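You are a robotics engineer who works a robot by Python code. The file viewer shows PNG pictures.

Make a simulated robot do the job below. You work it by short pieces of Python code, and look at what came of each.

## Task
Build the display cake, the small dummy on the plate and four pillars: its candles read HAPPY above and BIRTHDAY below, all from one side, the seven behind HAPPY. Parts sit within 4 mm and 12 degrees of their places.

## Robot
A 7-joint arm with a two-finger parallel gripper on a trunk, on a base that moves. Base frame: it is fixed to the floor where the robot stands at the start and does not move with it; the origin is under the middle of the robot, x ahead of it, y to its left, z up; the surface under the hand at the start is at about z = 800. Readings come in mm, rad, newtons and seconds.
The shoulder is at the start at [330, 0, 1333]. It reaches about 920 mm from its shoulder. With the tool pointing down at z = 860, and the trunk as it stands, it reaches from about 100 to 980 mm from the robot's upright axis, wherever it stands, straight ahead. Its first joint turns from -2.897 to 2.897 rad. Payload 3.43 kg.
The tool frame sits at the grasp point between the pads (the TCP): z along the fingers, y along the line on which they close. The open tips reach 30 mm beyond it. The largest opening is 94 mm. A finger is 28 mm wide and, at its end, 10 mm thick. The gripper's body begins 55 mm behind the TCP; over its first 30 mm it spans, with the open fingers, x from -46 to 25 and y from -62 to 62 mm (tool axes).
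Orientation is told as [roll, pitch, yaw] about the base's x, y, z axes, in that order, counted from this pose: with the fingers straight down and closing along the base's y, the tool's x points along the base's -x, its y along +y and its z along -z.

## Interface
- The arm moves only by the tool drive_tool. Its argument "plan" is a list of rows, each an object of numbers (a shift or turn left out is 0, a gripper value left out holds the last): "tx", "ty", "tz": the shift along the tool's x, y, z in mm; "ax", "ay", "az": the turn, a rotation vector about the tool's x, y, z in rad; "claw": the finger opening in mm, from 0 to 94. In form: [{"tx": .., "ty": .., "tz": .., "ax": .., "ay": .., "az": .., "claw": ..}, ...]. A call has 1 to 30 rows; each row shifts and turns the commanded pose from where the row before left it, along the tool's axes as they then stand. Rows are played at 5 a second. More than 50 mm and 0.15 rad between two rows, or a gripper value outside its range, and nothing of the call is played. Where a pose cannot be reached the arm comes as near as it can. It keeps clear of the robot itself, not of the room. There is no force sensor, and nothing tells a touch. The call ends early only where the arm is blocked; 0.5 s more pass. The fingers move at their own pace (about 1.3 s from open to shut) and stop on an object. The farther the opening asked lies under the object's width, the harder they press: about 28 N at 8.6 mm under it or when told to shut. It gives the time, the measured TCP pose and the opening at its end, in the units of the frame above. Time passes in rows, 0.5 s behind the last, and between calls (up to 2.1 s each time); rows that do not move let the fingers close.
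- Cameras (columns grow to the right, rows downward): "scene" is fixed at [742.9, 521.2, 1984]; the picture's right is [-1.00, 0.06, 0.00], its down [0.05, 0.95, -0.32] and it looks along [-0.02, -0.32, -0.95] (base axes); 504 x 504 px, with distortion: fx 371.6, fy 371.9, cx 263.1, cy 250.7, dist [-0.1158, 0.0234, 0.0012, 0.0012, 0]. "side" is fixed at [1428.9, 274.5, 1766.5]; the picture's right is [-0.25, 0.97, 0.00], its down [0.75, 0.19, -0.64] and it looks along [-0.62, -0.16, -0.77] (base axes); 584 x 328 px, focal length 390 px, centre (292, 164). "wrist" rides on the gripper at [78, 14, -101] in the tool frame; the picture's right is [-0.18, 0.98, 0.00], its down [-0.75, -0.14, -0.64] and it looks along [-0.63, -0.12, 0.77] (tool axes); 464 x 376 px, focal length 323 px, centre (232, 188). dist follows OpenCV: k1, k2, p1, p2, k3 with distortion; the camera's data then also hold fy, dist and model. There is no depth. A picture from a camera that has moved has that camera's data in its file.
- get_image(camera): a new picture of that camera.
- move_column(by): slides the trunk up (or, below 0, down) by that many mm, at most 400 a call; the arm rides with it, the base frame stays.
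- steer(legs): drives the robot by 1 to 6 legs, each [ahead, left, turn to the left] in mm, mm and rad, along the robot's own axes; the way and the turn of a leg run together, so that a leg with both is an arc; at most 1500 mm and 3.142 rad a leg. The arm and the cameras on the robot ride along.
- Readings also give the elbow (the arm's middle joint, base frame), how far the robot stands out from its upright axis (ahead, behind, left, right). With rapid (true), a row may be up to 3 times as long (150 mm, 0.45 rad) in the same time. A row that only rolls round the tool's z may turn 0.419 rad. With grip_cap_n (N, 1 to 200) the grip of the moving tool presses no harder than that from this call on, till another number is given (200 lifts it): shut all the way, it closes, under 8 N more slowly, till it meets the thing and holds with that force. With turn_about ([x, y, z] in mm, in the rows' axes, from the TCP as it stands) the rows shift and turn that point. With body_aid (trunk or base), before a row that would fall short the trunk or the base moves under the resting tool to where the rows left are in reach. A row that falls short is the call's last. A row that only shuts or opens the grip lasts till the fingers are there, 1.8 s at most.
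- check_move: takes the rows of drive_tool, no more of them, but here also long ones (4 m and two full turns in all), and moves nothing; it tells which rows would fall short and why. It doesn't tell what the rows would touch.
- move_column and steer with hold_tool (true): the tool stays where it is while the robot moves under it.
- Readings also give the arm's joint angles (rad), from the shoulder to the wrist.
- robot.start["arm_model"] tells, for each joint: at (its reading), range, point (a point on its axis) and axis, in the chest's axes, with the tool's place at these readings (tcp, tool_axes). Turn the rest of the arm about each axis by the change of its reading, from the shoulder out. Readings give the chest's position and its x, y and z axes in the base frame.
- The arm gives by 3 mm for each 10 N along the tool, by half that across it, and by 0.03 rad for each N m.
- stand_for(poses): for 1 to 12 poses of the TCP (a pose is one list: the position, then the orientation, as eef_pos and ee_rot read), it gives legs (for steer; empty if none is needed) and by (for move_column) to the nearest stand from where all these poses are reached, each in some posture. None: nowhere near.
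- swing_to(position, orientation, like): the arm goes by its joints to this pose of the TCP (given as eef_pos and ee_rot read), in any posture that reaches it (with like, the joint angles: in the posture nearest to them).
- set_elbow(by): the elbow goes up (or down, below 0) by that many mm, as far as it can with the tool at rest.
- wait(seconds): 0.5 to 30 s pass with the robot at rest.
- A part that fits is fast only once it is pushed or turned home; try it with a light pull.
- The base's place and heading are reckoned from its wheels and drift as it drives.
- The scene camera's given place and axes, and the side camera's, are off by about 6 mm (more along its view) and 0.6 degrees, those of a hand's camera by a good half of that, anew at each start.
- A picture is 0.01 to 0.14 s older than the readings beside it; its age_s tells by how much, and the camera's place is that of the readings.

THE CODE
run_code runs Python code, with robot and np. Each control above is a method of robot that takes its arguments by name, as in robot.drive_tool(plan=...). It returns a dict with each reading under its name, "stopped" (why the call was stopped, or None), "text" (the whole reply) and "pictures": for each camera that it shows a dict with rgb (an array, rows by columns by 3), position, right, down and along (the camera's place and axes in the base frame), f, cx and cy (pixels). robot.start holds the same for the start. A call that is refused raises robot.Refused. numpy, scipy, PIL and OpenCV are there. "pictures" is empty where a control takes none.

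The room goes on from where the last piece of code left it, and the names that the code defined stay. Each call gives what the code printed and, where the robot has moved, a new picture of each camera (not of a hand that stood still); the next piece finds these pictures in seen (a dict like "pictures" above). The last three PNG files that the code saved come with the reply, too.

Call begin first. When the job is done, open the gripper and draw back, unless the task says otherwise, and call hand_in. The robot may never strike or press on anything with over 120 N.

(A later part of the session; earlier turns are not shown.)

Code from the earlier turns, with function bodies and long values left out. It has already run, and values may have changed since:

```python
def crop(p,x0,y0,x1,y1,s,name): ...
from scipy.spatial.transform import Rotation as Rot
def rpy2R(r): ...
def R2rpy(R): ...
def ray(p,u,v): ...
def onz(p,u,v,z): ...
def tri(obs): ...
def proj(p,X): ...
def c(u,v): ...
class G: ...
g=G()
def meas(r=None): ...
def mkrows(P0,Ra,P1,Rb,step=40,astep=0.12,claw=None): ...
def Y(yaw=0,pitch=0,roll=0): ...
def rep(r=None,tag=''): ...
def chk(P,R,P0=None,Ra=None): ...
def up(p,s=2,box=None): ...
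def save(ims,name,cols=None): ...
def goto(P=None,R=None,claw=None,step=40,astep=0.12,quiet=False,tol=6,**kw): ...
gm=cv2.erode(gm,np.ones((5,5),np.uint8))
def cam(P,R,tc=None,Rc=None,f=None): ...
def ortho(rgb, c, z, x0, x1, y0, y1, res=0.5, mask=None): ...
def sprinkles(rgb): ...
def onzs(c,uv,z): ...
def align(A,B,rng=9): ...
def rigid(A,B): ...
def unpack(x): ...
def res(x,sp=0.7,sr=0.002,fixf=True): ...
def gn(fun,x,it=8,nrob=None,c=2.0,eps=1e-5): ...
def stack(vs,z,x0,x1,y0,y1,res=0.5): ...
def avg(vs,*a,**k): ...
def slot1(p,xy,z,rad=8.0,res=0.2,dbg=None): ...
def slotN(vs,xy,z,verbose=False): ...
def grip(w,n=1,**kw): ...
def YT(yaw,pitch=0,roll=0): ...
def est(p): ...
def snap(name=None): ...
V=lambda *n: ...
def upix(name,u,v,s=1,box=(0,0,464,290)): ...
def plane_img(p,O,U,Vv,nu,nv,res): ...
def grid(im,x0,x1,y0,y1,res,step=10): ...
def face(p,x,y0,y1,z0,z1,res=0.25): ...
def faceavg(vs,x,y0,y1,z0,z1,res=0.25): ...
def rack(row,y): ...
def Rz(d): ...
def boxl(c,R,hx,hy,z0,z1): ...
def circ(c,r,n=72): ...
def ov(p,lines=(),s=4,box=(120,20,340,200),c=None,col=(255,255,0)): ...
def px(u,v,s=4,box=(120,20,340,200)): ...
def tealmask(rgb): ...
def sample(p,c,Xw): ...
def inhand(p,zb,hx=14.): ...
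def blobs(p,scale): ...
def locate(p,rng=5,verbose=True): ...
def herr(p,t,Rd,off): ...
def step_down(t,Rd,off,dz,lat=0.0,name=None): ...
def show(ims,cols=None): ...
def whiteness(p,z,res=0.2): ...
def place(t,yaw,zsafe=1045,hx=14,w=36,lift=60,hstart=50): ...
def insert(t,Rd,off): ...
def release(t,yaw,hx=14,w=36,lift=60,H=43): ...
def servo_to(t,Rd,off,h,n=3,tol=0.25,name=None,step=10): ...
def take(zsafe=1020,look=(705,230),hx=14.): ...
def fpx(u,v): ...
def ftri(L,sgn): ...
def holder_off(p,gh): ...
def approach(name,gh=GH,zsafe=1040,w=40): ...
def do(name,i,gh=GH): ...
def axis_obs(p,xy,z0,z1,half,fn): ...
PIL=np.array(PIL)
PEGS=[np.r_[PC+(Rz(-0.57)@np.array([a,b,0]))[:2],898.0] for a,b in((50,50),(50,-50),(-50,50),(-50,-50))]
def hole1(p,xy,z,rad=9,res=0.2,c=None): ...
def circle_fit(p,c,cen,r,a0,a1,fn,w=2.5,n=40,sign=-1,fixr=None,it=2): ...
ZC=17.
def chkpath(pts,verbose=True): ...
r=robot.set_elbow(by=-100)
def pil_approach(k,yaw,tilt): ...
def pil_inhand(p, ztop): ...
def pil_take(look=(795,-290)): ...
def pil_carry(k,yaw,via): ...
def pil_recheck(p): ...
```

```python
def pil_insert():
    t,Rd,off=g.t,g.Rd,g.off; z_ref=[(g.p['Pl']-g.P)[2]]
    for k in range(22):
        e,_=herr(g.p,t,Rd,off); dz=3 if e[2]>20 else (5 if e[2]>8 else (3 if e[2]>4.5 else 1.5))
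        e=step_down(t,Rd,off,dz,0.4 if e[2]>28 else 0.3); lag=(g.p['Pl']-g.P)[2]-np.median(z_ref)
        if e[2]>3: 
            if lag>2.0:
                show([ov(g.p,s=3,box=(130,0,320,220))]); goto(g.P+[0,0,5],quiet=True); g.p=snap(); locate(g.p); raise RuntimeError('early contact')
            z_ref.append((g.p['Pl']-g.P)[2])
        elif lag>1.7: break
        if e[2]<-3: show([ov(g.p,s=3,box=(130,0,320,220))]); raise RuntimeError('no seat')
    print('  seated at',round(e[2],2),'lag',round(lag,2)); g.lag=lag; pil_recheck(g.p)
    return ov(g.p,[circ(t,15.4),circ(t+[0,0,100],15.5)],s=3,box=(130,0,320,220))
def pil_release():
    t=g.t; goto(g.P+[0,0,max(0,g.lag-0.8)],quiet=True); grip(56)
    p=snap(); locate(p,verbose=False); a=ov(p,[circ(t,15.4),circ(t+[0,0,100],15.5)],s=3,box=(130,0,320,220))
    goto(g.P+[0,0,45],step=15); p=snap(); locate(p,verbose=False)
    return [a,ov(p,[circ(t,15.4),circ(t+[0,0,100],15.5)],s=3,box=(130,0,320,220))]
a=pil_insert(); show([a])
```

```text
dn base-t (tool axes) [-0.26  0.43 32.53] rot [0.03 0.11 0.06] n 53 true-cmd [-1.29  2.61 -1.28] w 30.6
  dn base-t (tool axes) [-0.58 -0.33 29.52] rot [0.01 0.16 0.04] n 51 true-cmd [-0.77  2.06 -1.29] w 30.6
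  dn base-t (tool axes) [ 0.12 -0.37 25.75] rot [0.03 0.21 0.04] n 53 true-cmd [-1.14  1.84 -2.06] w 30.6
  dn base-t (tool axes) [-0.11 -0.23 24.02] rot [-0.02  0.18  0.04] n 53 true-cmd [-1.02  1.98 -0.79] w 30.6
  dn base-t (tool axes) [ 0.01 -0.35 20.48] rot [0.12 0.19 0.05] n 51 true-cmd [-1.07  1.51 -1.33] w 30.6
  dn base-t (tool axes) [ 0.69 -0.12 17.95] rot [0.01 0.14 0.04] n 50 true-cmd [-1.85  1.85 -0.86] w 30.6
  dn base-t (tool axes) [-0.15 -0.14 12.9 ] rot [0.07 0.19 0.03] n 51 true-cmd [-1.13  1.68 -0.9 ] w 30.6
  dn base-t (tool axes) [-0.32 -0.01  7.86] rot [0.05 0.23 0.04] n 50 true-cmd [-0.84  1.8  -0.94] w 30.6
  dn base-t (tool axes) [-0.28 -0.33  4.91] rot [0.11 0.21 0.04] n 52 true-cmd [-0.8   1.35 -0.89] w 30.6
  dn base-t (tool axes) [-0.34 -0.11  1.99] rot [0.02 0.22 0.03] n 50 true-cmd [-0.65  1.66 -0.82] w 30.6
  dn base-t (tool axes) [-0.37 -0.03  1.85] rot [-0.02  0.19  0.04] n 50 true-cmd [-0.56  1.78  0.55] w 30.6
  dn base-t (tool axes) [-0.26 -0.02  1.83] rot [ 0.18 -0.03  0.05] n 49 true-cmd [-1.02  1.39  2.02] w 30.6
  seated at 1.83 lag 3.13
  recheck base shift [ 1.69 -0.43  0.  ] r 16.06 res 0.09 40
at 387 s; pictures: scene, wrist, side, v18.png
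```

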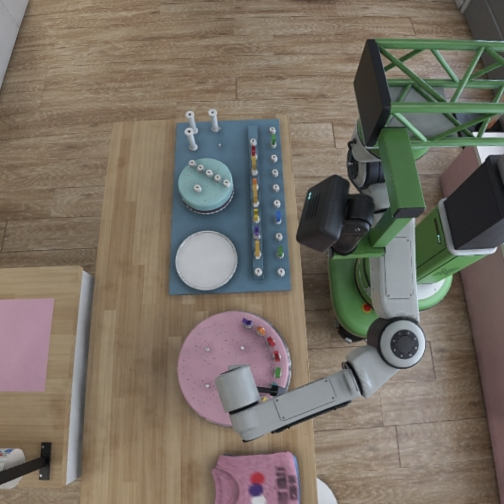

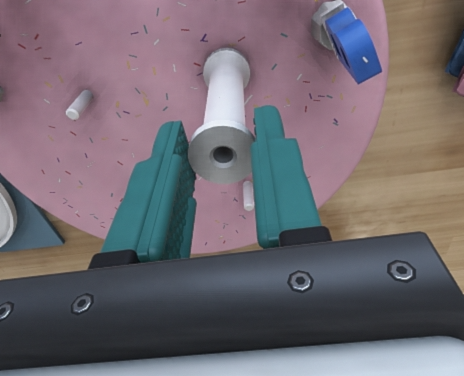

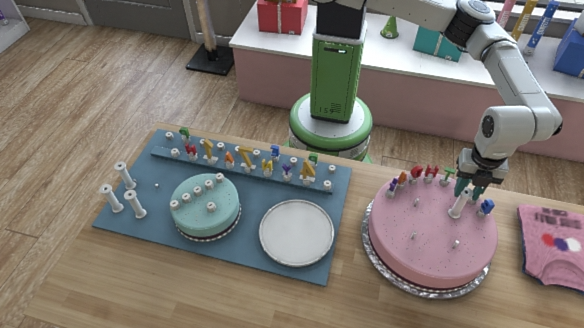

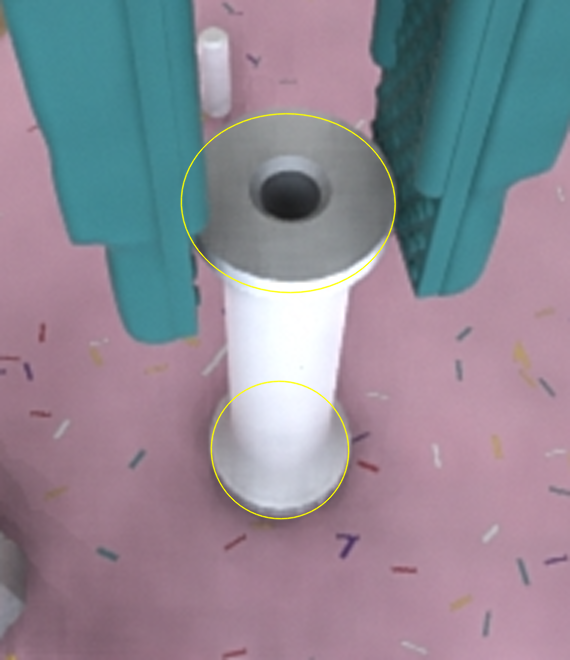

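```python
PL=101.8
def pil_inhand(p,ztop):
    c=cam(np.zeros(3),g.Rg); T=g.Rg@[0,0,ZC]; T[2]=ztop
    h,A=hole1(p,T[:2],ztop-1,c=c); a=np.degrees(np.arctan2(*(c['position']-T)[1::-1]))
    B,r,e,n=circle_fit(p,c,np.r_[h,ztop-PL],15.5,a-70,a+70,lambda I:I[...,0],w=4,it=3)
    print('  top(hole)',h,'base',B,'r',round(r,2),'res',round(e,2),n)
    g.off=g.Rg.T@B; g.ok=abs(r-15.45)<0.3 and e<0.15 and np.linalg.norm(B[:2]-h)<3
    return ov(p,[circ(np.r_[h,ztop],15.5),circ(B,r)],c=c,s=3,box=(130,0,320,220))
ims=pil_release()
goto([860,400,1060],quiet=True); goto([860,280,1040],Y(-20))
ims.append(pil_approach(2,-20,0)); show(ims)
```

```text
grip 56 -> 55.5 [] None
 t 389.2 pos [ 789.3  544.8 1059.7] rpy [0.   0.17 0.  ] w 55.5 err [-0.57  0.48 -1.07] [0.   0.17 0.  ] q [-1.69  1.4   1.54  1.4  -1.4  -1.57  0.29] elb [465.8, 477.0, 1270.8] 
 t 392.0 pos [ 859.7  281.3 1038.3] rpy [ -0.23   0.06 -19.94] w 55.5 err [-0.3  1.3 -1.7] [-0.2   0.13  0.06] q [-1.37  1.32  1.61  1.84 -1.32 -1.6  -0.12] elb [578.8, 453.8, 1241.4] 
 t 395.9 pos [ 866.2 -378.6 1023.3] rpy [  0.     0.17 -19.88] w 55.5 err [-0.61  1.08 -1.2 ] [0.06 0.16 0.12] q [ 0.38  1.3   1.34  0.9  -1.22 -1.58 -0.9 ] elb [790.6, -58.5, 1239.1] 
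  hole off [-1.91 -1.11] area 70.0 z err -1.8
  hole off [-0.2  -0.65] area 64.5 z err -1.65
 t 398.1 pos [ 864.9 -377.2  924.8] rpy [ -0.06   0.06 -19.88] w 55.5 err [ 0.    3.58 -1.5 ] [-0.03  0.07  0.12] q [ 0.44  1.18  1.36  0.73 -1.16 -1.41 -0.82] elb [764.6, -69.2, 1199.3]
at 398 s; pictures: scene, wrist, side, v19.png
```

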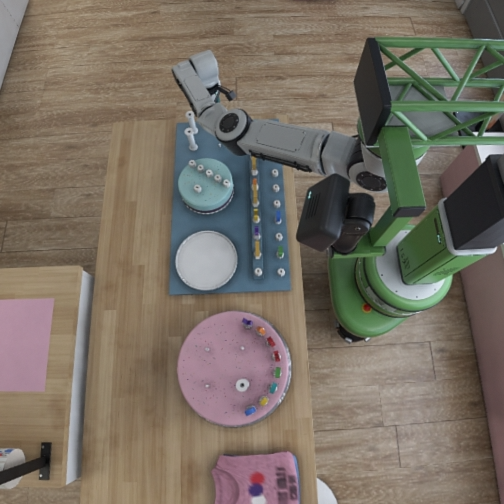

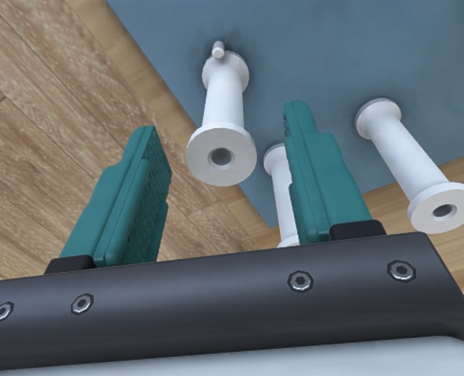

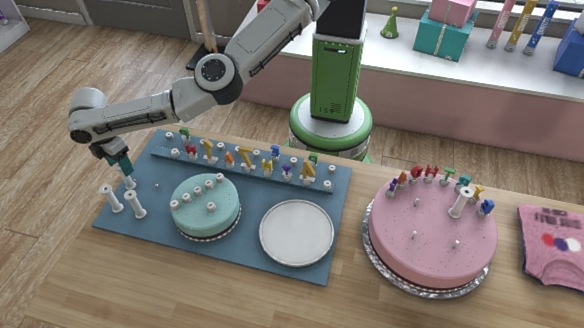

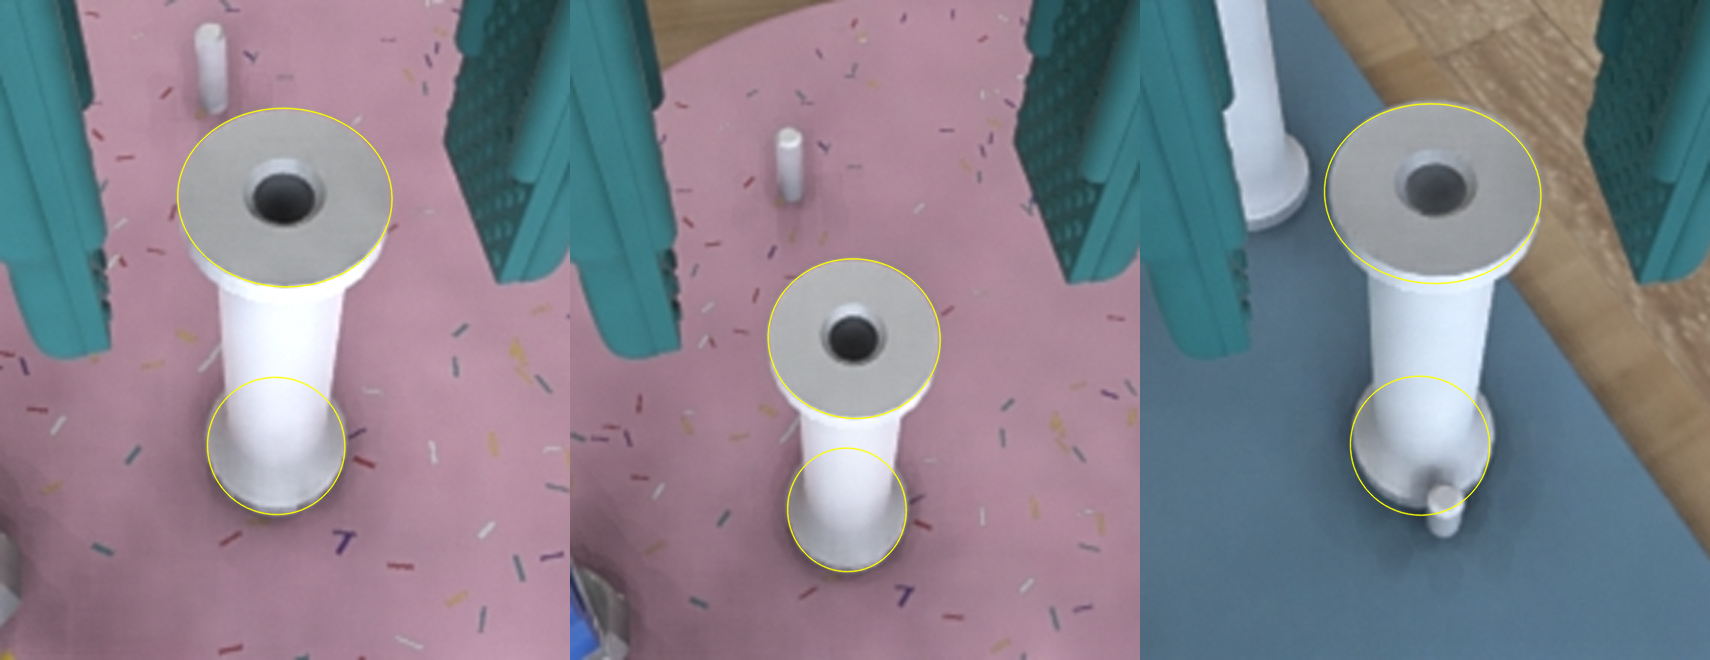

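```python
ims=pil_take()
if g.ok: ims.append(pil_carry(3,0,[(860,400),(830,446)]))
show(ims)
```

```text
grip 0 -> 30.1 [] None
 t 403.4 pos [ 793.5 -291.4 1043.3] rpy [ -0.06   0.06 -19.88] w 30.1 err [-1.5 -1.4 -3. ] [-0.03  0.07  0.12] q [ 0.1   1.26  1.43  1.5  -1.25 -1.68 -1.21] elb [818.1, 38.6, 1222.9] 
  top(hole) [0.1  0.29] base [   1.55   -1.51 -117.  ] r 15.43 res 0.05 40
 t 407.8 pos [ 876.5  280.9 1074.1] rpy [-0.11  0.   -0.17] w 30.1 err [-1.53  0.01 -2.9 ] [-0.11  0.   -0.17] q [-1.33  1.36  1.52  1.8  -1.38 -1.66 -0.46] elb [594.8, 455.0, 1256.5] 
 t 410.9 pos [ 782.7  447.3 1081.7] rpy [-0.11  0.    0.34] w 30.1 err [-3.23 -0.01 -0.3 ] [-0.11 -0.    0.34] q [-1.72  1.39  1.52  1.73 -1.4  -1.64 -0.01] elb [457.8, 478.1, 1268.1] 
  loc n 37 / 40 P [ 783.68  449.13 1080.85] true-cmd [-2.25  1.83 -1.15] drot [-0.02 -0.05  0.32] sd [0.21 0.26 0.21] px 0.05
  recheck base shift [0.07 0.01 0.  ] r 15.43 res 0.05 40
  h 36 base-t (tool axes) [ 0.16 -0.08 35.18] rot [-0.02 -0.02  0.3 ] n 43 true-cmd [-2.34  1.74 -1.97]
at 412 s; pictures: scene, wrist, side, v20.png
```

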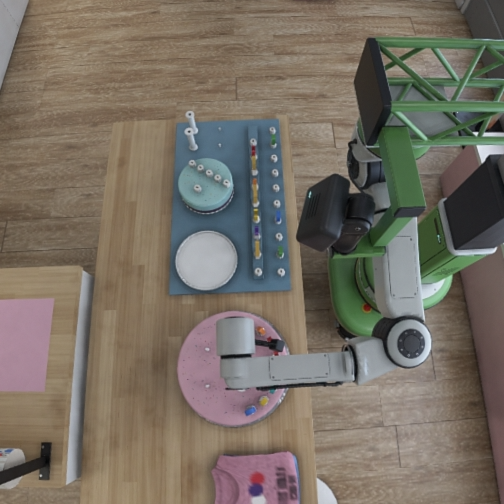

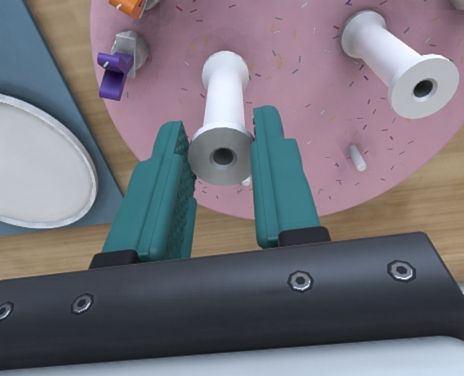

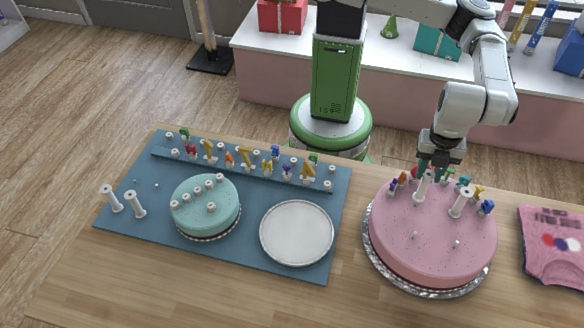

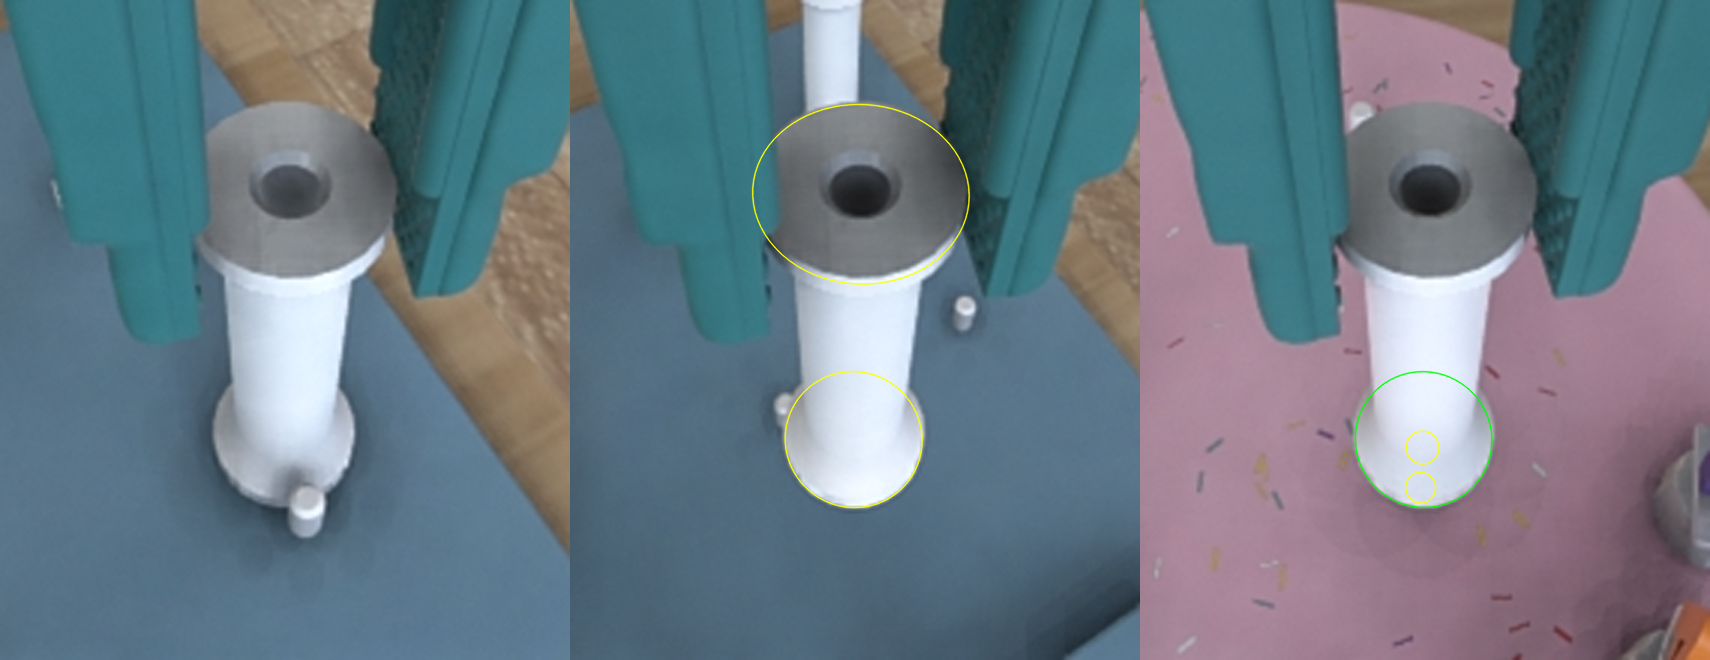

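```python
ims=[pil_insert()]; ims+=pil_release()[1:]
goto([860,380,1060],quiet=True); goto([860,280,1040],Y(-20))
ims.append(pil_approach(0,-35,8)); show(ims)
```

```text
dn base-t (tool axes) [-0.08  0.27 32.81] rot [-0.01  0.    0.3 ] n 45 true-cmd [-2.12  2.05 -1.34] w 30.1
  dn base-t (tool axes) [-0.51  0.93 29.63] rot [-0.02 -0.03  0.32] n 46 true-cmd [-1.74  2.81 -1.52] w 30.1
  dn base-t (tool axes) [ 0.02 -0.02 26.49] rot [-0.02 -0.01  0.32] n 48 true-cmd [-2.02  2.24 -1.67] w 30.1
  dn base-t (tool axes) [-0.11  0.36 24.16] rot [-0.02 -0.05  0.31] n 48 true-cmd [-1.96  2.62 -0.99] w 30.1
  dn base-t (tool axes) [ 0.2   0.22 20.41] rot [ 0.01 -0.03  0.32] n 52 true-cmd [-2.2   2.52 -1.74] w 30.1
  dn base-t (tool axes) [ 0.05  0.53 18.47] rot [-0.01 -0.05  0.32] n 50 true-cmd [-2.16  2.96 -0.68] w 30.1
  dn base-t (tool axes) [-0.04 -0.03 13.23] rot [-0.01  0.01  0.3 ] n 52 true-cmd [-1.96  2.55 -0.92] w 30.1
  dn base-t (tool axes) [-0.64  0.37  7.99] rot [-0.03 -0.04  0.31] n 51 true-cmd [-1.46  2.97 -1.16] w 30.1
  dn base-t (tool axes) [-0.06  0.52  5.58] rot [-0.04 -0.06  0.32] n 50 true-cmd [-1.88  3.26 -0.58] w 30.1
  dn base-t (tool axes) [ 0.4  -0.02  1.94] rot [-0.01 -0.07  0.32] n 55 true-cmd [-2.33  2.81 -1.22] w 30.1
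  dn base-t (tool axes) [ 0.29 -0.01  0.51] rot [-0.01 -0.02  0.32] n 58 true-cmd [-2.26  2.81 -1.14] w 30.1
  dn base-t (tool axes) [-0.04  0.25 -0.63] rot [-0.01 -0.03  0.31] n 52 true-cmd [-2.03  3.08 -0.78] w 30.1
  dn base-t (tool axes) [-0.04  0.26 -0.66] rot [ 0.02 -0.02  0.32] n 53 true-cmd [-1.99  3.09  0.69] w 30.1
  seated at -0.66 lag 1.93
  recheck base shift [ 2.35 -0.6   0.  ] r 16.25 res 0.1 40
grip 56 -> 56.3 [] None
 t 425.4 pos [ 785.1  446.3 1058.2] rpy [0.17 0.   0.34] w 56.3 err [-2.81  1.88 -1.58] [0.17 0.   0.34] q [-1.71  1.35  1.55  1.72 -1.35 -1.63 -0.01] elb [456.9, 475.4, 1252.9] 
 t 427.8 pos [ 858.4  281.4 1040.5] rpy [ -0.11   0.06 -20.05] w 56.3 err [-1.6  1.4  0.5] [-0.09  0.09 -0.05] q [-1.37  1.32  1.6   1.84 -1.32 -1.61 -0.12] elb [579.2, 454.2, 1238.8] 
 t 431.2 pos [ 946.8 -295.8 1021.6] rpy [  0.06  -8.02 -34.84] w 56.3 err [-0.89  3.16 -2.73] [ 0.03 -0.05  0.17] q [ 0.11  1.29  1.4   1.09 -1.17 -1.47 -0.57] elb [823.9, 36.1, 1234.3] 
  hole off [-1.39 -2.47] area 62.8 z err -3.13
  hole off [-0.37  0.92] area 61.1 z err -2.45
  hole off [ 0.58 -0.61] area 60.0 z err -2.23
 t 433.8 pos [ 945.  -298.4  925. ] rpy [  0.06  -8.19 -34.89] w 56.3 err [-0.93  2.1  -1.79] [-0.06 -0.19  0.11] q [ 0.15  1.17  1.44  0.95 -1.09 -1.32 -0.51] elb [805.0, 21.7, 1189.7]
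at 434 s; pictures: scene, wrist, side, v21.png
```

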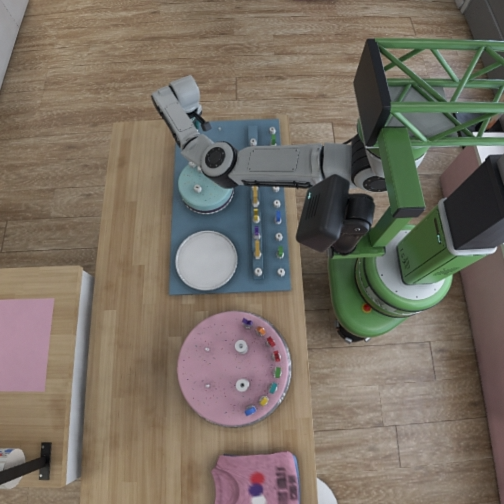

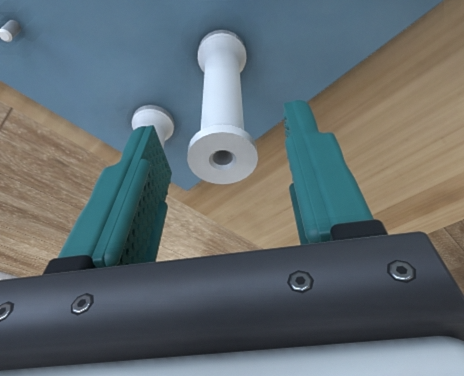

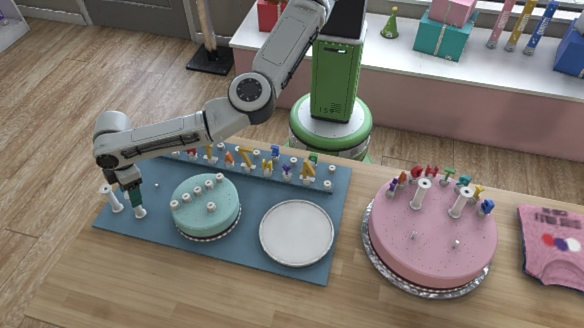

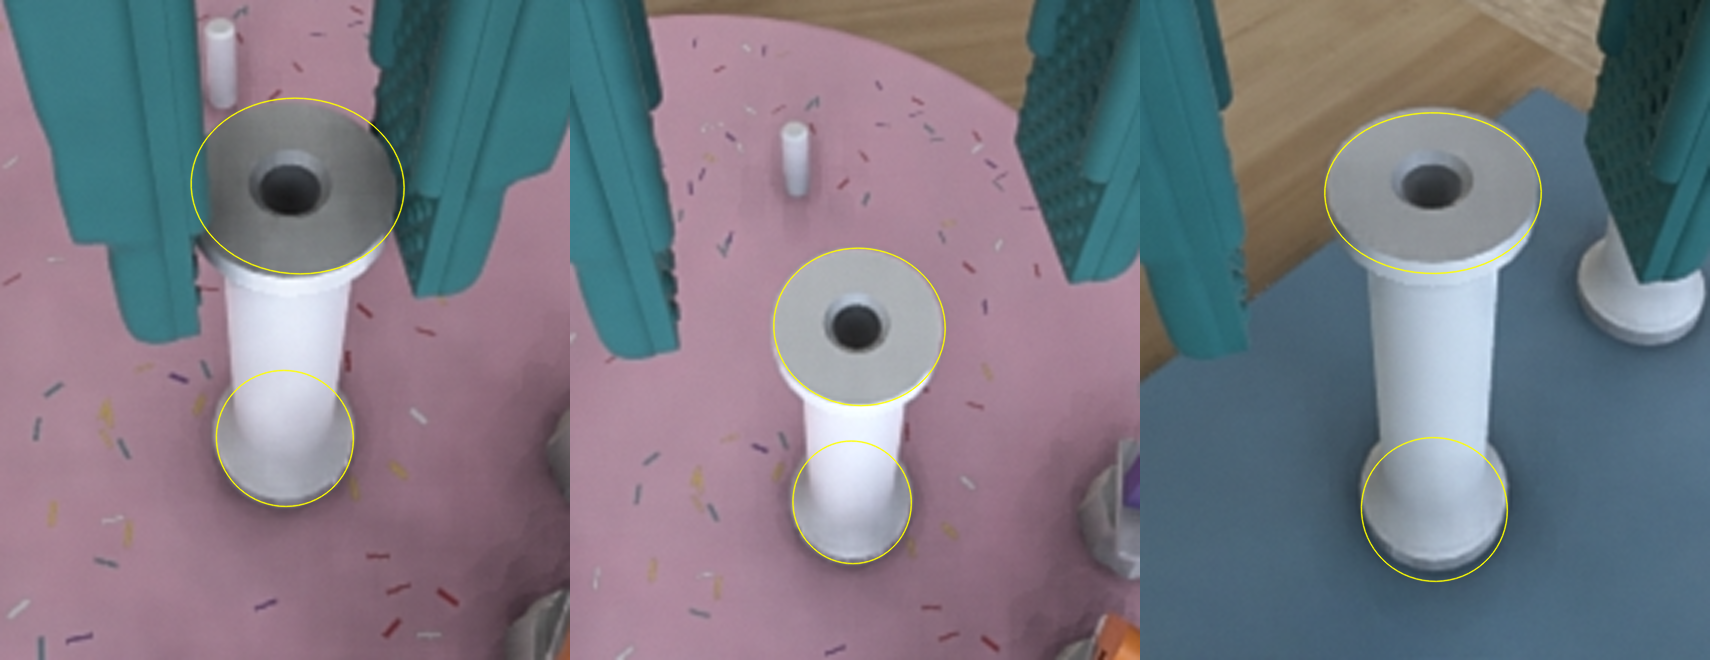

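```python
ims=pil_take(look=(830,-290))
if g.ok: ims.append(pil_carry(0,-70,[(895,400)]))
show(ims)
```

```text
grip 0 -> 31.1 [] None
 t 439.0 pos [ 827.6 -285.9 1044.7] rpy [  0.06  -8.08 -34.89] w 31.1 err [-0.46  2.74 -2.09] [ 0.   -0.1   0.11] q [ 0.04  1.27  1.44  1.55 -1.15 -1.61 -0.93] elb [825.9, 59.0, 1224.9] 
  top(hole) [ 2.66 -1.43] base [   3.32   -3.31 -117.04] r 15.52 res 0.05 40
 t 443.1 pos [ 877.   286.6 1076.4] rpy [ -0.11  -8.25 -69.73] w 31.1 err [-2.18  1.98 -0.64] [-0.27  0.02  0.25] q [-1.39  1.36  1.54  1.78 -1.48 -1.55  0.84] elb [569.5, 461.8, 1255.3] 
 t 445.8 pos [ 886.3  551.6 1080.2] rpy [  0.06  -8.08 -69.79] w 31.1 err [-1.77  1.57 -1.84] [-0.05 -0.08  0.22] q [-1.41  1.42  1.47  0.99 -1.53 -1.59  1.64] elb [565.7, 468.8, 1278.8] 
  loc n 29 / 31 P [ 886.95  552.27 1080.75] true-cmd [-1.11  2.23 -1.3 ] drot [-0.08 -0.06  0.13] sd [0.26 0.24 0.19] px 0.04
  recheck base shift [-0.01 -0.17  0.  ] r 15.59 res 0.06 40
  h 36 base-t (tool axes) [-3.72  0.74 34.95] rot [-0.09  0.02  0.22] n 34 true-cmd [-0.67  3.59 -2.17]
  h 36 base-t (tool axes) [-4.71 -0.23 35.53] rot [-0.02  0.01  0.2 ] n 34 true-cmd [-1.12  3.1  -1.98]
at 447 s; pictures: scene, wrist, side, v22.png
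```

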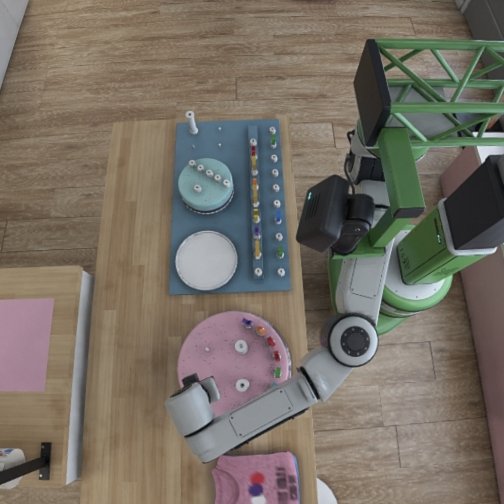

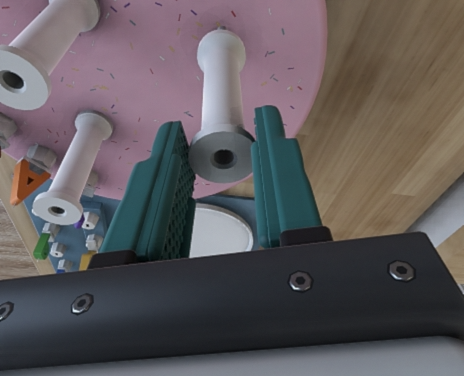

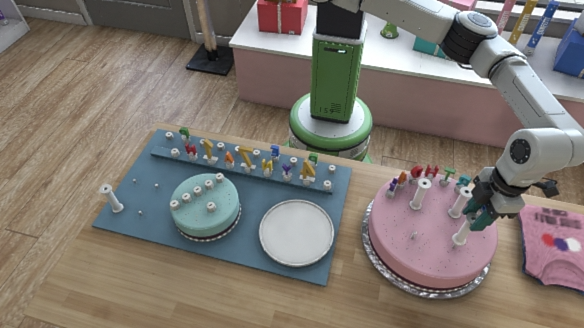

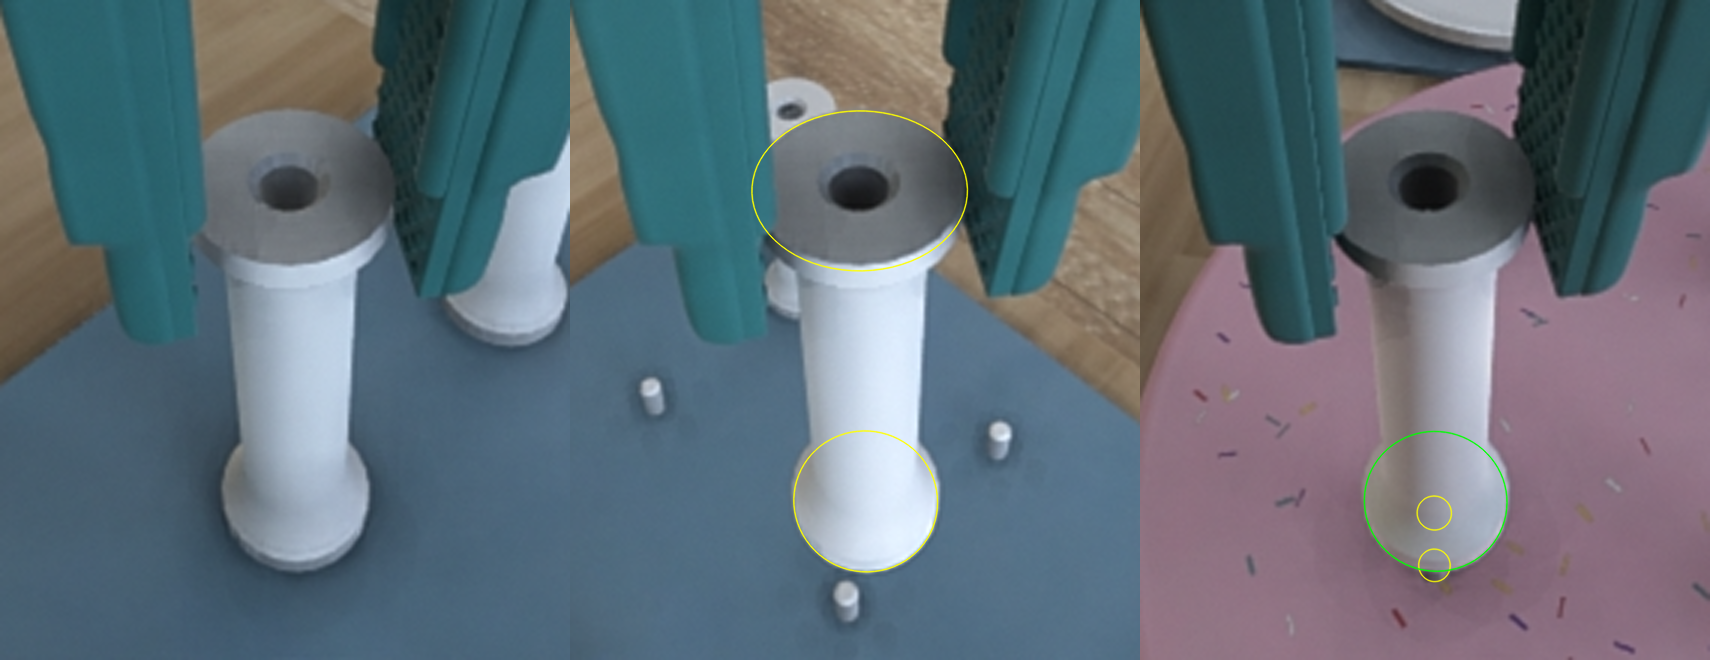

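```python
def servo_to(t,Rd,off,h,n=3,tol=0.25,name=None,step=10):
    for i in range(n):
        p=g.p; e,er=herr(p,t,Rd,off); e=e-[0,0,h]
        if i>0 and np.abs(e[:2]).max()<tol and abs(e[2])<1.0: break
        Rn=Rot.from_rotvec(-er*0.7).as_matrix()@g.R if np.linalg.norm(er)>0.007 else g.R
        if i>0: e=e*0.6
        goto(g.P-e+(g.R-Rn)@off,Rn,quiet=True,step=step); g.p=snap(name); locate(g.p,verbose=False)
        e,er=herr(g.p,t,Rd,off); print('  h',h,'base-t',e,'rot',np.degrees(er),'n',g.p['n'],'true-cmd',g.p['Pl']-g.P)
def step_down(t,Rd,off,dz,lat=0.0,name=None):
    e,er=herr(g.p,t,Rd,off)
    goto(g.P+np.r_[-lat*e[:2],-dz],quiet=True,step=1.5); g.p=snap(name); locate(g.p,verbose=False)
    e,er=herr(g.p,t,Rd,off); print('  dn base-t',e,'rot',np.degrees(er),'n',g.p['n'],'true-cmd',g.p['Pl']-g.P,'w',g.last['width'])
    return e
ims=[pil_insert()]; ims+=pil_release()[1:]
goto([880,380,1060],quiet=True); goto([860,280,1040],Y(-20))
ims.append(pil_approach(1,-45,14)); show(ims)
```

```text
dn base-t [-0.06 -0.58 33.29] rot [-0.05  0.04  0.19] n 35 true-cmd [-0.94  2.47 -1.53] w 31.1
  dn base-t [ 0.26 -0.03 29.68] rot [-0.08  0.04  0.2 ] n 34 true-cmd [-0.63  2.84 -2.14] w 31.1
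  dn base-t [-0.35  0.31 27.41] rot [-0.05  0.05  0.2 ] n 35 true-cmd [-1.12  3.11 -1.41] w 31.1
  dn base-t [-0.09 -0.39 23.64] rot [-0.07  0.05  0.19] n 32 true-cmd [-0.97  2.55 -2.18] w 31.1
  dn base-t [-0.07  0.35 20.83] rot [-0.05  0.04  0.17] n 33 true-cmd [-0.99  3.13 -1.99] w 31.1
  dn base-t [-0.26 -0.2  17.71] rot [-0.05 -0.07  0.19] n 38 true-cmd [-1.44  2.68 -2.11] w 31.1
  dn base-t [-0.11  0.43 13.24] rot [-0.07  0.05  0.19] n 38 true-cmd [-1.12  3.3  -1.58] w 31.1
  dn base-t [-0.06 -0.46  7.83] rot [-0.06  0.04  0.17] n 39 true-cmd [-1.11  2.51 -1.99] w 31.1
  dn base-t [ 0.04 -0.11  5.07] rot [-0.11  0.03  0.2 ] n 39 true-cmd [-1.05  2.83 -1.76] w 31.1
  dn base-t [-0.24  0.43  2.42] rot [-0.06 -0.02  0.2 ] n 41 true-cmd [-1.43  3.22 -1.4 ] w 31.1
  dn base-t [-0.16 -0.21  0.21] rot [-0.06  0.04  0.2 ] n 41 true-cmd [-1.29  2.71 -2.11] w 31.1
  dn base-t [ 0.15 -0.05 -0.5 ] rot [-0.08 -0.    0.21] n 41 true-cmd [-1.12  2.86 -1.32] w 31.1
  dn base-t [ 0.18 -0.04 -0.54] rot [-0.12 -0.02  0.19] n 40 true-cmd [-1.08  2.94  0.13] w 31.1
  seated at -0.54 lag 2.12
  recheck base shift [ 0.43 -3.13  0.  ] r 16.48 res 0.1 40
grip 56 -> 55.9 [] None
 t 461.8 pos [ 887.8  548.9 1059.6] rpy [ -0.17  -8.02 -69.9 ] w 55.9 err [-1.47  1.6  -1.07] [-0.08  0.15  0.08] q [-1.41  1.39  1.49  0.99 -1.51 -1.55  1.65] elb [569.3, 464.3, 1267.8] 
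 t 465.3 pos [ 858.2  281.6 1038.1] rpy [  0.06  -0.06 -19.88] w 55.9 err [-1.8  1.6 -1.9] [ 0.03 -0.07  0.12] q [-1.38  1.29  1.58  1.85 -1.3  -1.64 -0.12] elb [577.5, 452.6, 1232.4] 
 t 469.1 pos [ 944.1 -372.3 1021.6] rpy [ -0.06 -13.98 -44.63] w 55.9 err [-2.55  0.47 -2.4 ] [-0.03  0.05  0.35] q [ 0.28  1.28  1.33  0.92 -1.1  -1.36 -0.39] elb [803.7, -24.0, 1237.3] 
  hole off [-1.25 -1.65] area 66.1 z err -1.5
  hole off [0.42 0.25] area 59.5 z err -2.19
 t 471.2 pos [ 944.2 -372.9  922.6] rpy [  0.11 -13.98 -44.86] w 55.9 err [-1.2   1.51 -2.89] [ 0.09 -0.06  0.17] q [ 0.35  1.17  1.35  0.74 -1.07 -1.18 -0.31] elb [782.4, -43.0, 1196.1]
at 471 s; pictures: scene, wrist, side, v23.png
```

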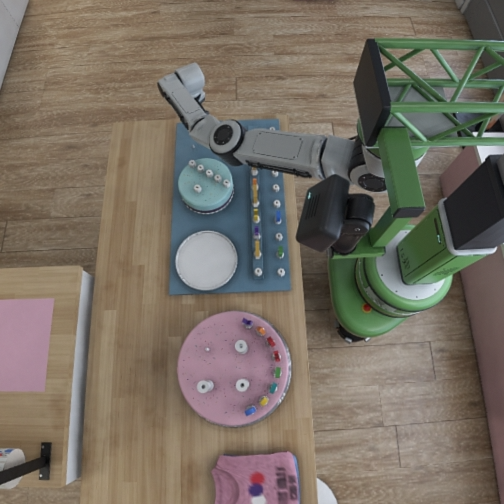

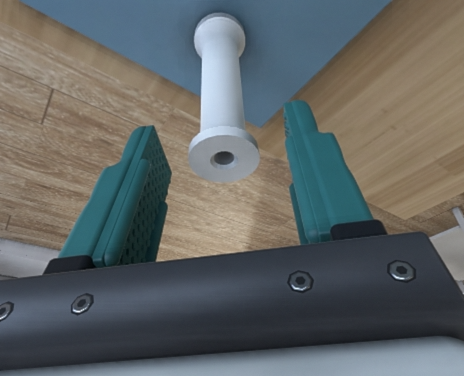

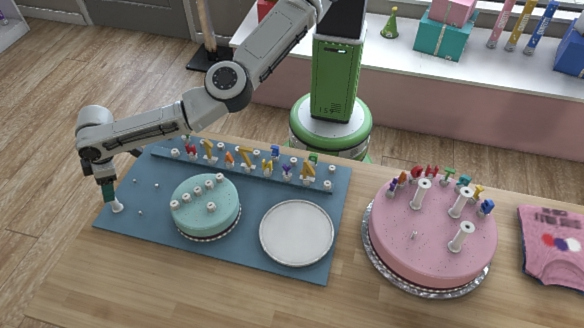

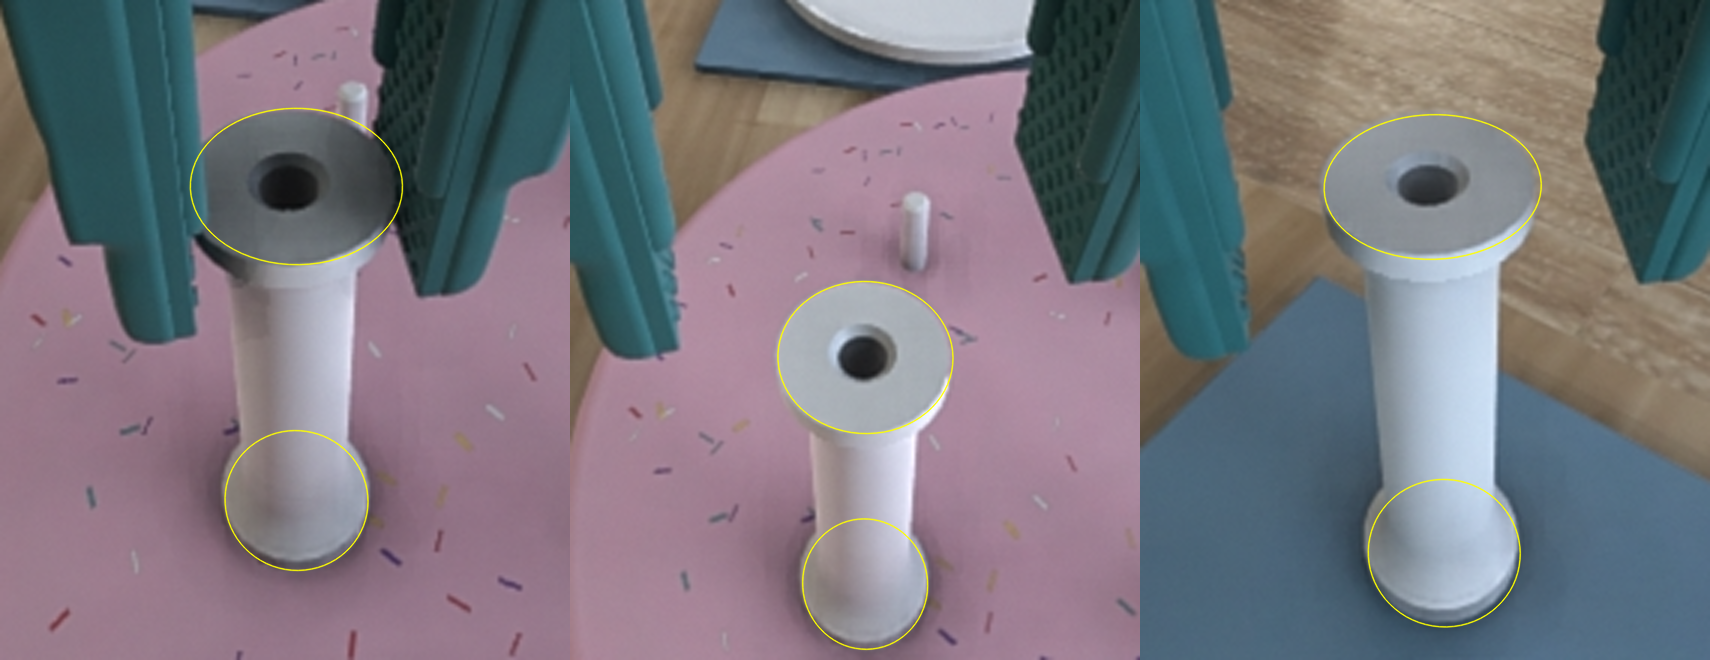

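```python
ims=pil_take(look=(850,-290))
if g.ok: ims.append(pil_carry(1,50,[(895,380)]))
show(ims)
```

```text
grip 0 -> 30.2 [] None
 t 476.8 pos [ 845.  -286.2 1043.3] rpy [  0.   -13.87 -44.86] w 30.2 err [-2.09  0.89 -2.19] [0.09 0.1  0.14] q [-0.02  1.25  1.44  1.59 -1.08 -1.52 -0.74] elb [828.0, 79.0, 1221.6] 
  top(hole) [ 2.56 -2.23] base [   3.92   -3.87 -115.53] r 15.66 res 0.05 40
 t 480.9 pos [ 875.5  276.8 1073. ] rpy [  0.06 -13.87  50.25] w 30.2 err [-0.99  1.04 -2.53] [-0.07  0.13  0.26] q [-1.33  1.26  1.46  1.99 -1.08 -1.76 -1.43] elb [589.3, 446.9, 1222.9] 
 t 482.8 pos [ 881.4  442.6 1078.7] rpy [  0.   -13.98  50.02] w 30.2 err [-2.98  1.42 -1.83] [-0.02  0.01  0.02] q [-1.52  1.32  1.43  1.67 -1.14 -1.59 -0.97] elb [528.3, 468.2, 1247.3] 
  loc n 32 / 36 P [ 882.26  443.57 1078.5 ] true-cmd [-2.13  2.4  -2.03] drot [-0.09 -0.03  0.15] sd [0.3  0.24 0.19] px 0.05
  recheck base shift [-0.07  0.05  0.  ] r 15.62 res 0.05 40
  h 36 base-t [ 0.62  0.52 36.38] rot [-0.07  0.01  0.19] n 33 true-cmd [-1.44  2.87 -1.66]
  h 36 base-t [ 0.09  0.23 36.07] rot [-0.1   0.01  0.17] n 34 true-cmd [-1.6   2.97 -1.73]
at 484 s; pictures: scene, wrist, side, v24.png
```

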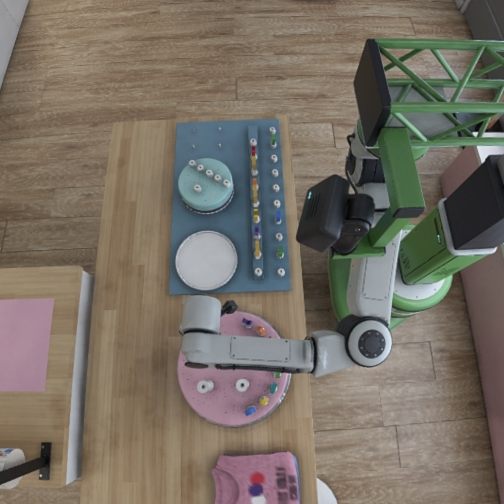

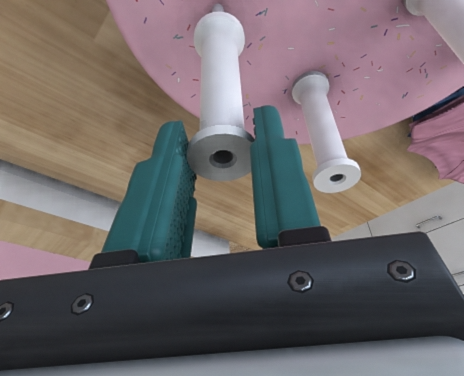

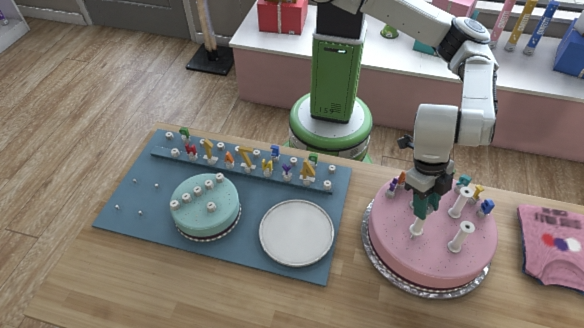

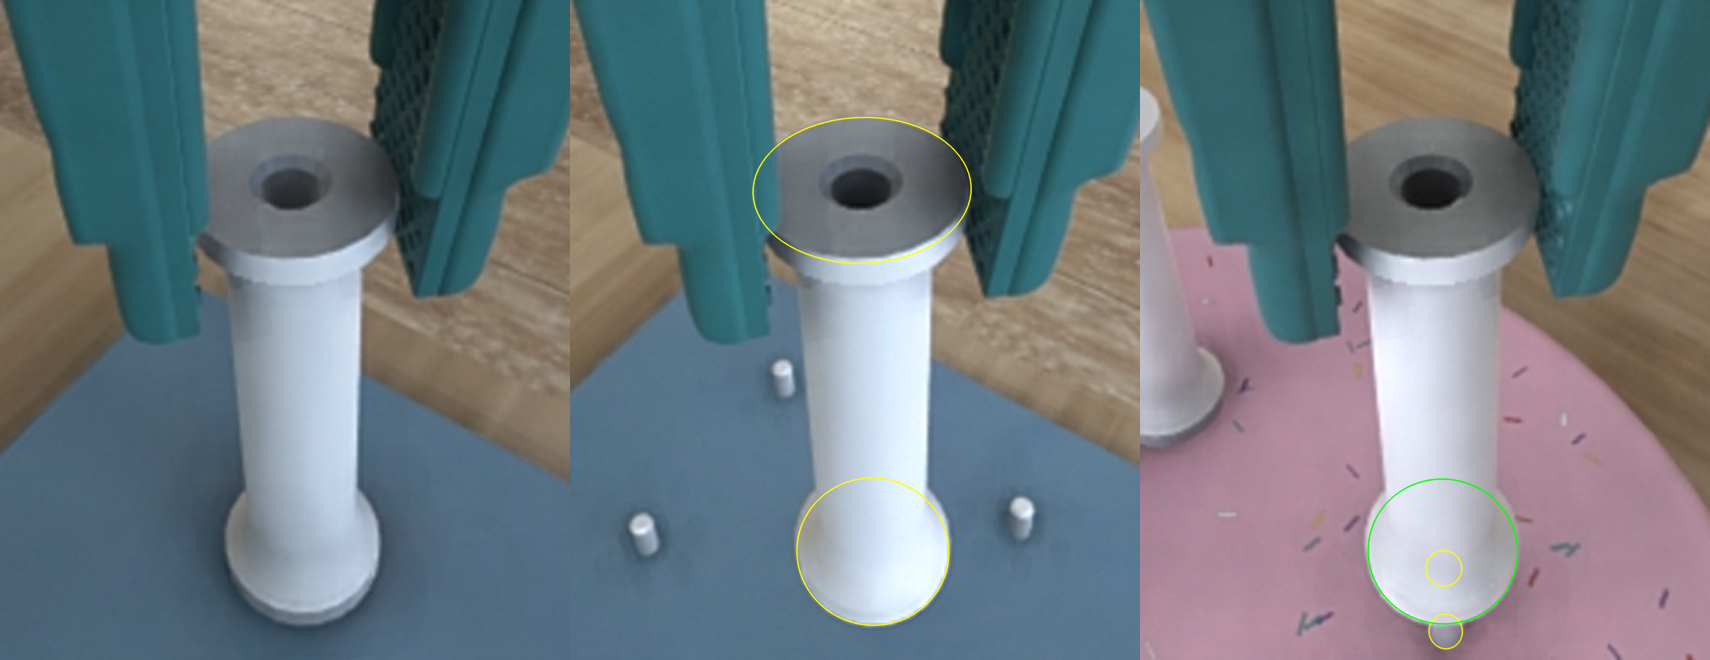

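```python
g.off=g.tc+(g.off-g.tc)*0.995
servo_to(g.t,g.Rd,g.off,34,n=2,tol=0.35)
ims=[pil_insert()]; ims+=pil_release()[1:]
show(ims)
tops=[]
for x,y,z,yaw in [(800,480,1085,10),(830,540,1085,-50),(850,560,1085,-90),(840,450,1085,60)]:
    goto([x,y,z],Y(yaw),claw=94); p=snap(); locate(p); tops.append(p)
TOP=[]
for t in PEGS:
    obs=[]
    for p in tops:
        uv=proj(p['c'],circ(t+[0,0,100],9,12))
        if uv.min()<2 or uv[:,0].max()>461 or not gm[uv[:,1].astype(int).clip(0,375),uv[:,0].astype(int)].all(): continue
        h,A=hole1(p,t[:2],997); obs.append((p['c'],*proj(p['c'],np.r_[h,997])[0]))
    X,e=tri(obs) if len(obs)>1 else (None,None); print(t,X,e); TOP.append(X)
show([ov(p,[circ(t+[0,0,100],r) for t in PEGS for r in (15.5,6)],s=2,box=(0,0,464,290)) for p in tops],2)
```

```text
h 34 base-t [-0.14 -0.02 34.32] rot [-0.09 -0.01  0.17] n 35 true-cmd [-1.78  2.91 -1.41]
  dn base-t [ 0.22  0.29 31.03] rot [-0.11  0.02  0.19] n 33 true-cmd [-1.41  3.26 -1.7 ] w 30.2
  dn base-t [ 0.01 -0.32 27.54] rot [-0.13  0.04  0.19] n 38 true-cmd [-1.49  2.81 -2.19] w 30.2
  dn base-t [ 0.56  0.11 25.06] rot [-0.11  0.05  0.21] n 38 true-cmd [-0.92  3.1  -1.66] w 30.2
  dn base-t [ 0.83 -0.36 21.7 ] rot [-0.1   0.06  0.19] n 35 true-cmd [-0.47  2.64 -2.03] w 30.2
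  dn base-t [ 0.14  0.03 18.52] rot [-0.11  0.03  0.21] n 40 true-cmd [-0.97  2.95 -2.21] w 30.2
  dn base-t [ 0.03  0.49 13.19] rot [-0.14 -0.01  0.19] n 37 true-cmd [-1.11  3.48 -2.54] w 30.2
  dn base-t [-0.3  -0.05  8.49] rot [-0.13 -0.03  0.19] n 38 true-cmd [-1.47  3.05 -2.24] w 30.2
  dn base-t [-0.13  0.17  3.91] rot [-0.1  -0.01  0.18] n 37 true-cmd [-1.35  3.21 -1.82] w 30.2
  dn base-t [ 0.   -0.52  2.25] rot [-0.12  0.03  0.17] n 41 true-cmd [-1.19  2.62 -1.98] w 30.2
  dn base-t [ 0.29 -0.51  0.82] rot [-0.14  0.03  0.18] n 42 true-cmd [-0.89  2.51 -1.91] w 30.2
  dn base-t [-0.12 -0.06 -0.06] rot [-0.11  0.01  0.22] n 40 true-cmd [-1.25  2.74 -1.29] w 30.2
  dn base-t [-0.07 -0.05 -0.08] rot [-0.06  0.03  0.21] n 40 true-cmd [-1.2   2.63  0.18] w 30.2
  seated at -0.08 lag 2.21
  recheck base shift [2.33 2.43 0.  ] r 16.56 res 0.12 40
grip 56 -> 56.6 [] None
 t 496.5 pos [ 883.6  440.5 1056.7] rpy [  0.   -13.98  50.02] w 56.6 err [-2.39  1.56 -2.01] [-0.02  0.01  0.02] q [-1.51  1.29  1.46  1.66 -1.1  -1.57 -0.97] elb [526.1, 468.7, 1235.2] 
 t 498.5 pos [ 797.6  481.2 1082.8] rpy [ 0.   -0.34 10.03] w 94.0 err [-2.4  1.2 -2.2] [ 0.06 -0.34  0.03] q [-1.68  1.38  1.48  1.6  -1.38 -1.66 -0.08] elb [465.4, 478.2, 1266.7] 
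  loc n 50 / 56 P [ 797.67  482.2  1083.35] true-cmd [-2.33  2.2  -1.65] drot [ 0.01 -0.29  0.08] sd [0.19 0.23 0.13] px 0.05
 t 500.6 pos [ 827.5  541.9 1082.7] rpy [ -0.11  -0.17 -50.13] w 94.0 err [-2.5  1.9 -2.3] [-0.21 -0.02 -0.13] q [-1.58  1.43  1.5   1.31 -1.42 -1.6   1.15] elb [502.6, 478.7, 1283.3] 
  loc n 62 / 66 P [ 828.37  542.41 1083.02] true-cmd [-1.63  2.41 -1.98] drot [-0.2  -0.01 -0.04] sd [0.2  0.17 0.12] px 0.05
 t 502.3 pos [ 847.2  561.4 1081.8] rpy [ -0.29  -0.17 -90.01] w 94.0 err [-2.8  1.4 -3.2] [-0.17  0.29 -0.01] q [-1.51  1.46  1.51  1.17 -1.44 -1.58  1.92] elb [529.1, 474.5, 1289.7] 
  loc n 63 / 66 P [ 848.25  562.69 1083.32] true-cmd [-1.75  2.69 -1.68] drot [-0.09  0.17  0.01] sd [0.2  0.15 0.14] px 0.06
 t 507.1 pos [ 838.7  450.6 1082.6] rpy [-0.11  0.17 60.33] w 94.0 err [-1.3  0.6 -2.4] [-0.21 -0.01  0.33] q [-1.56  1.31  1.39  1.57 -1.31 -1.74 -1.02] elb [512.3, 470.2, 1242.5] 
  loc n 57 / 66 P [ 838.42  452.29 1082.94] true-cmd [-1.58  2.29 -2.06] drot [-0.24  0.02  0.34] sd [0.22 0.21 0.11] px 0.04
[888.89 545.41 898.  ] [888.89 545.54 996.43] [0.02, 0.04, 0.04]
[887.9  445.42 898.  ] [887.52 445.36 996.48] [0.03, 0.04, 0.04, 0.07]
[788.9  546.41 898.  ] [788.38 546.18 996.21] [0.04, 0.04]
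[787.9  446.41 898.  ] [787.63 446.7  996.46] [0.04, 0.03, 0.06]
at 507 s; pictures: scene, wrist, side, v25.png, v26.png
```

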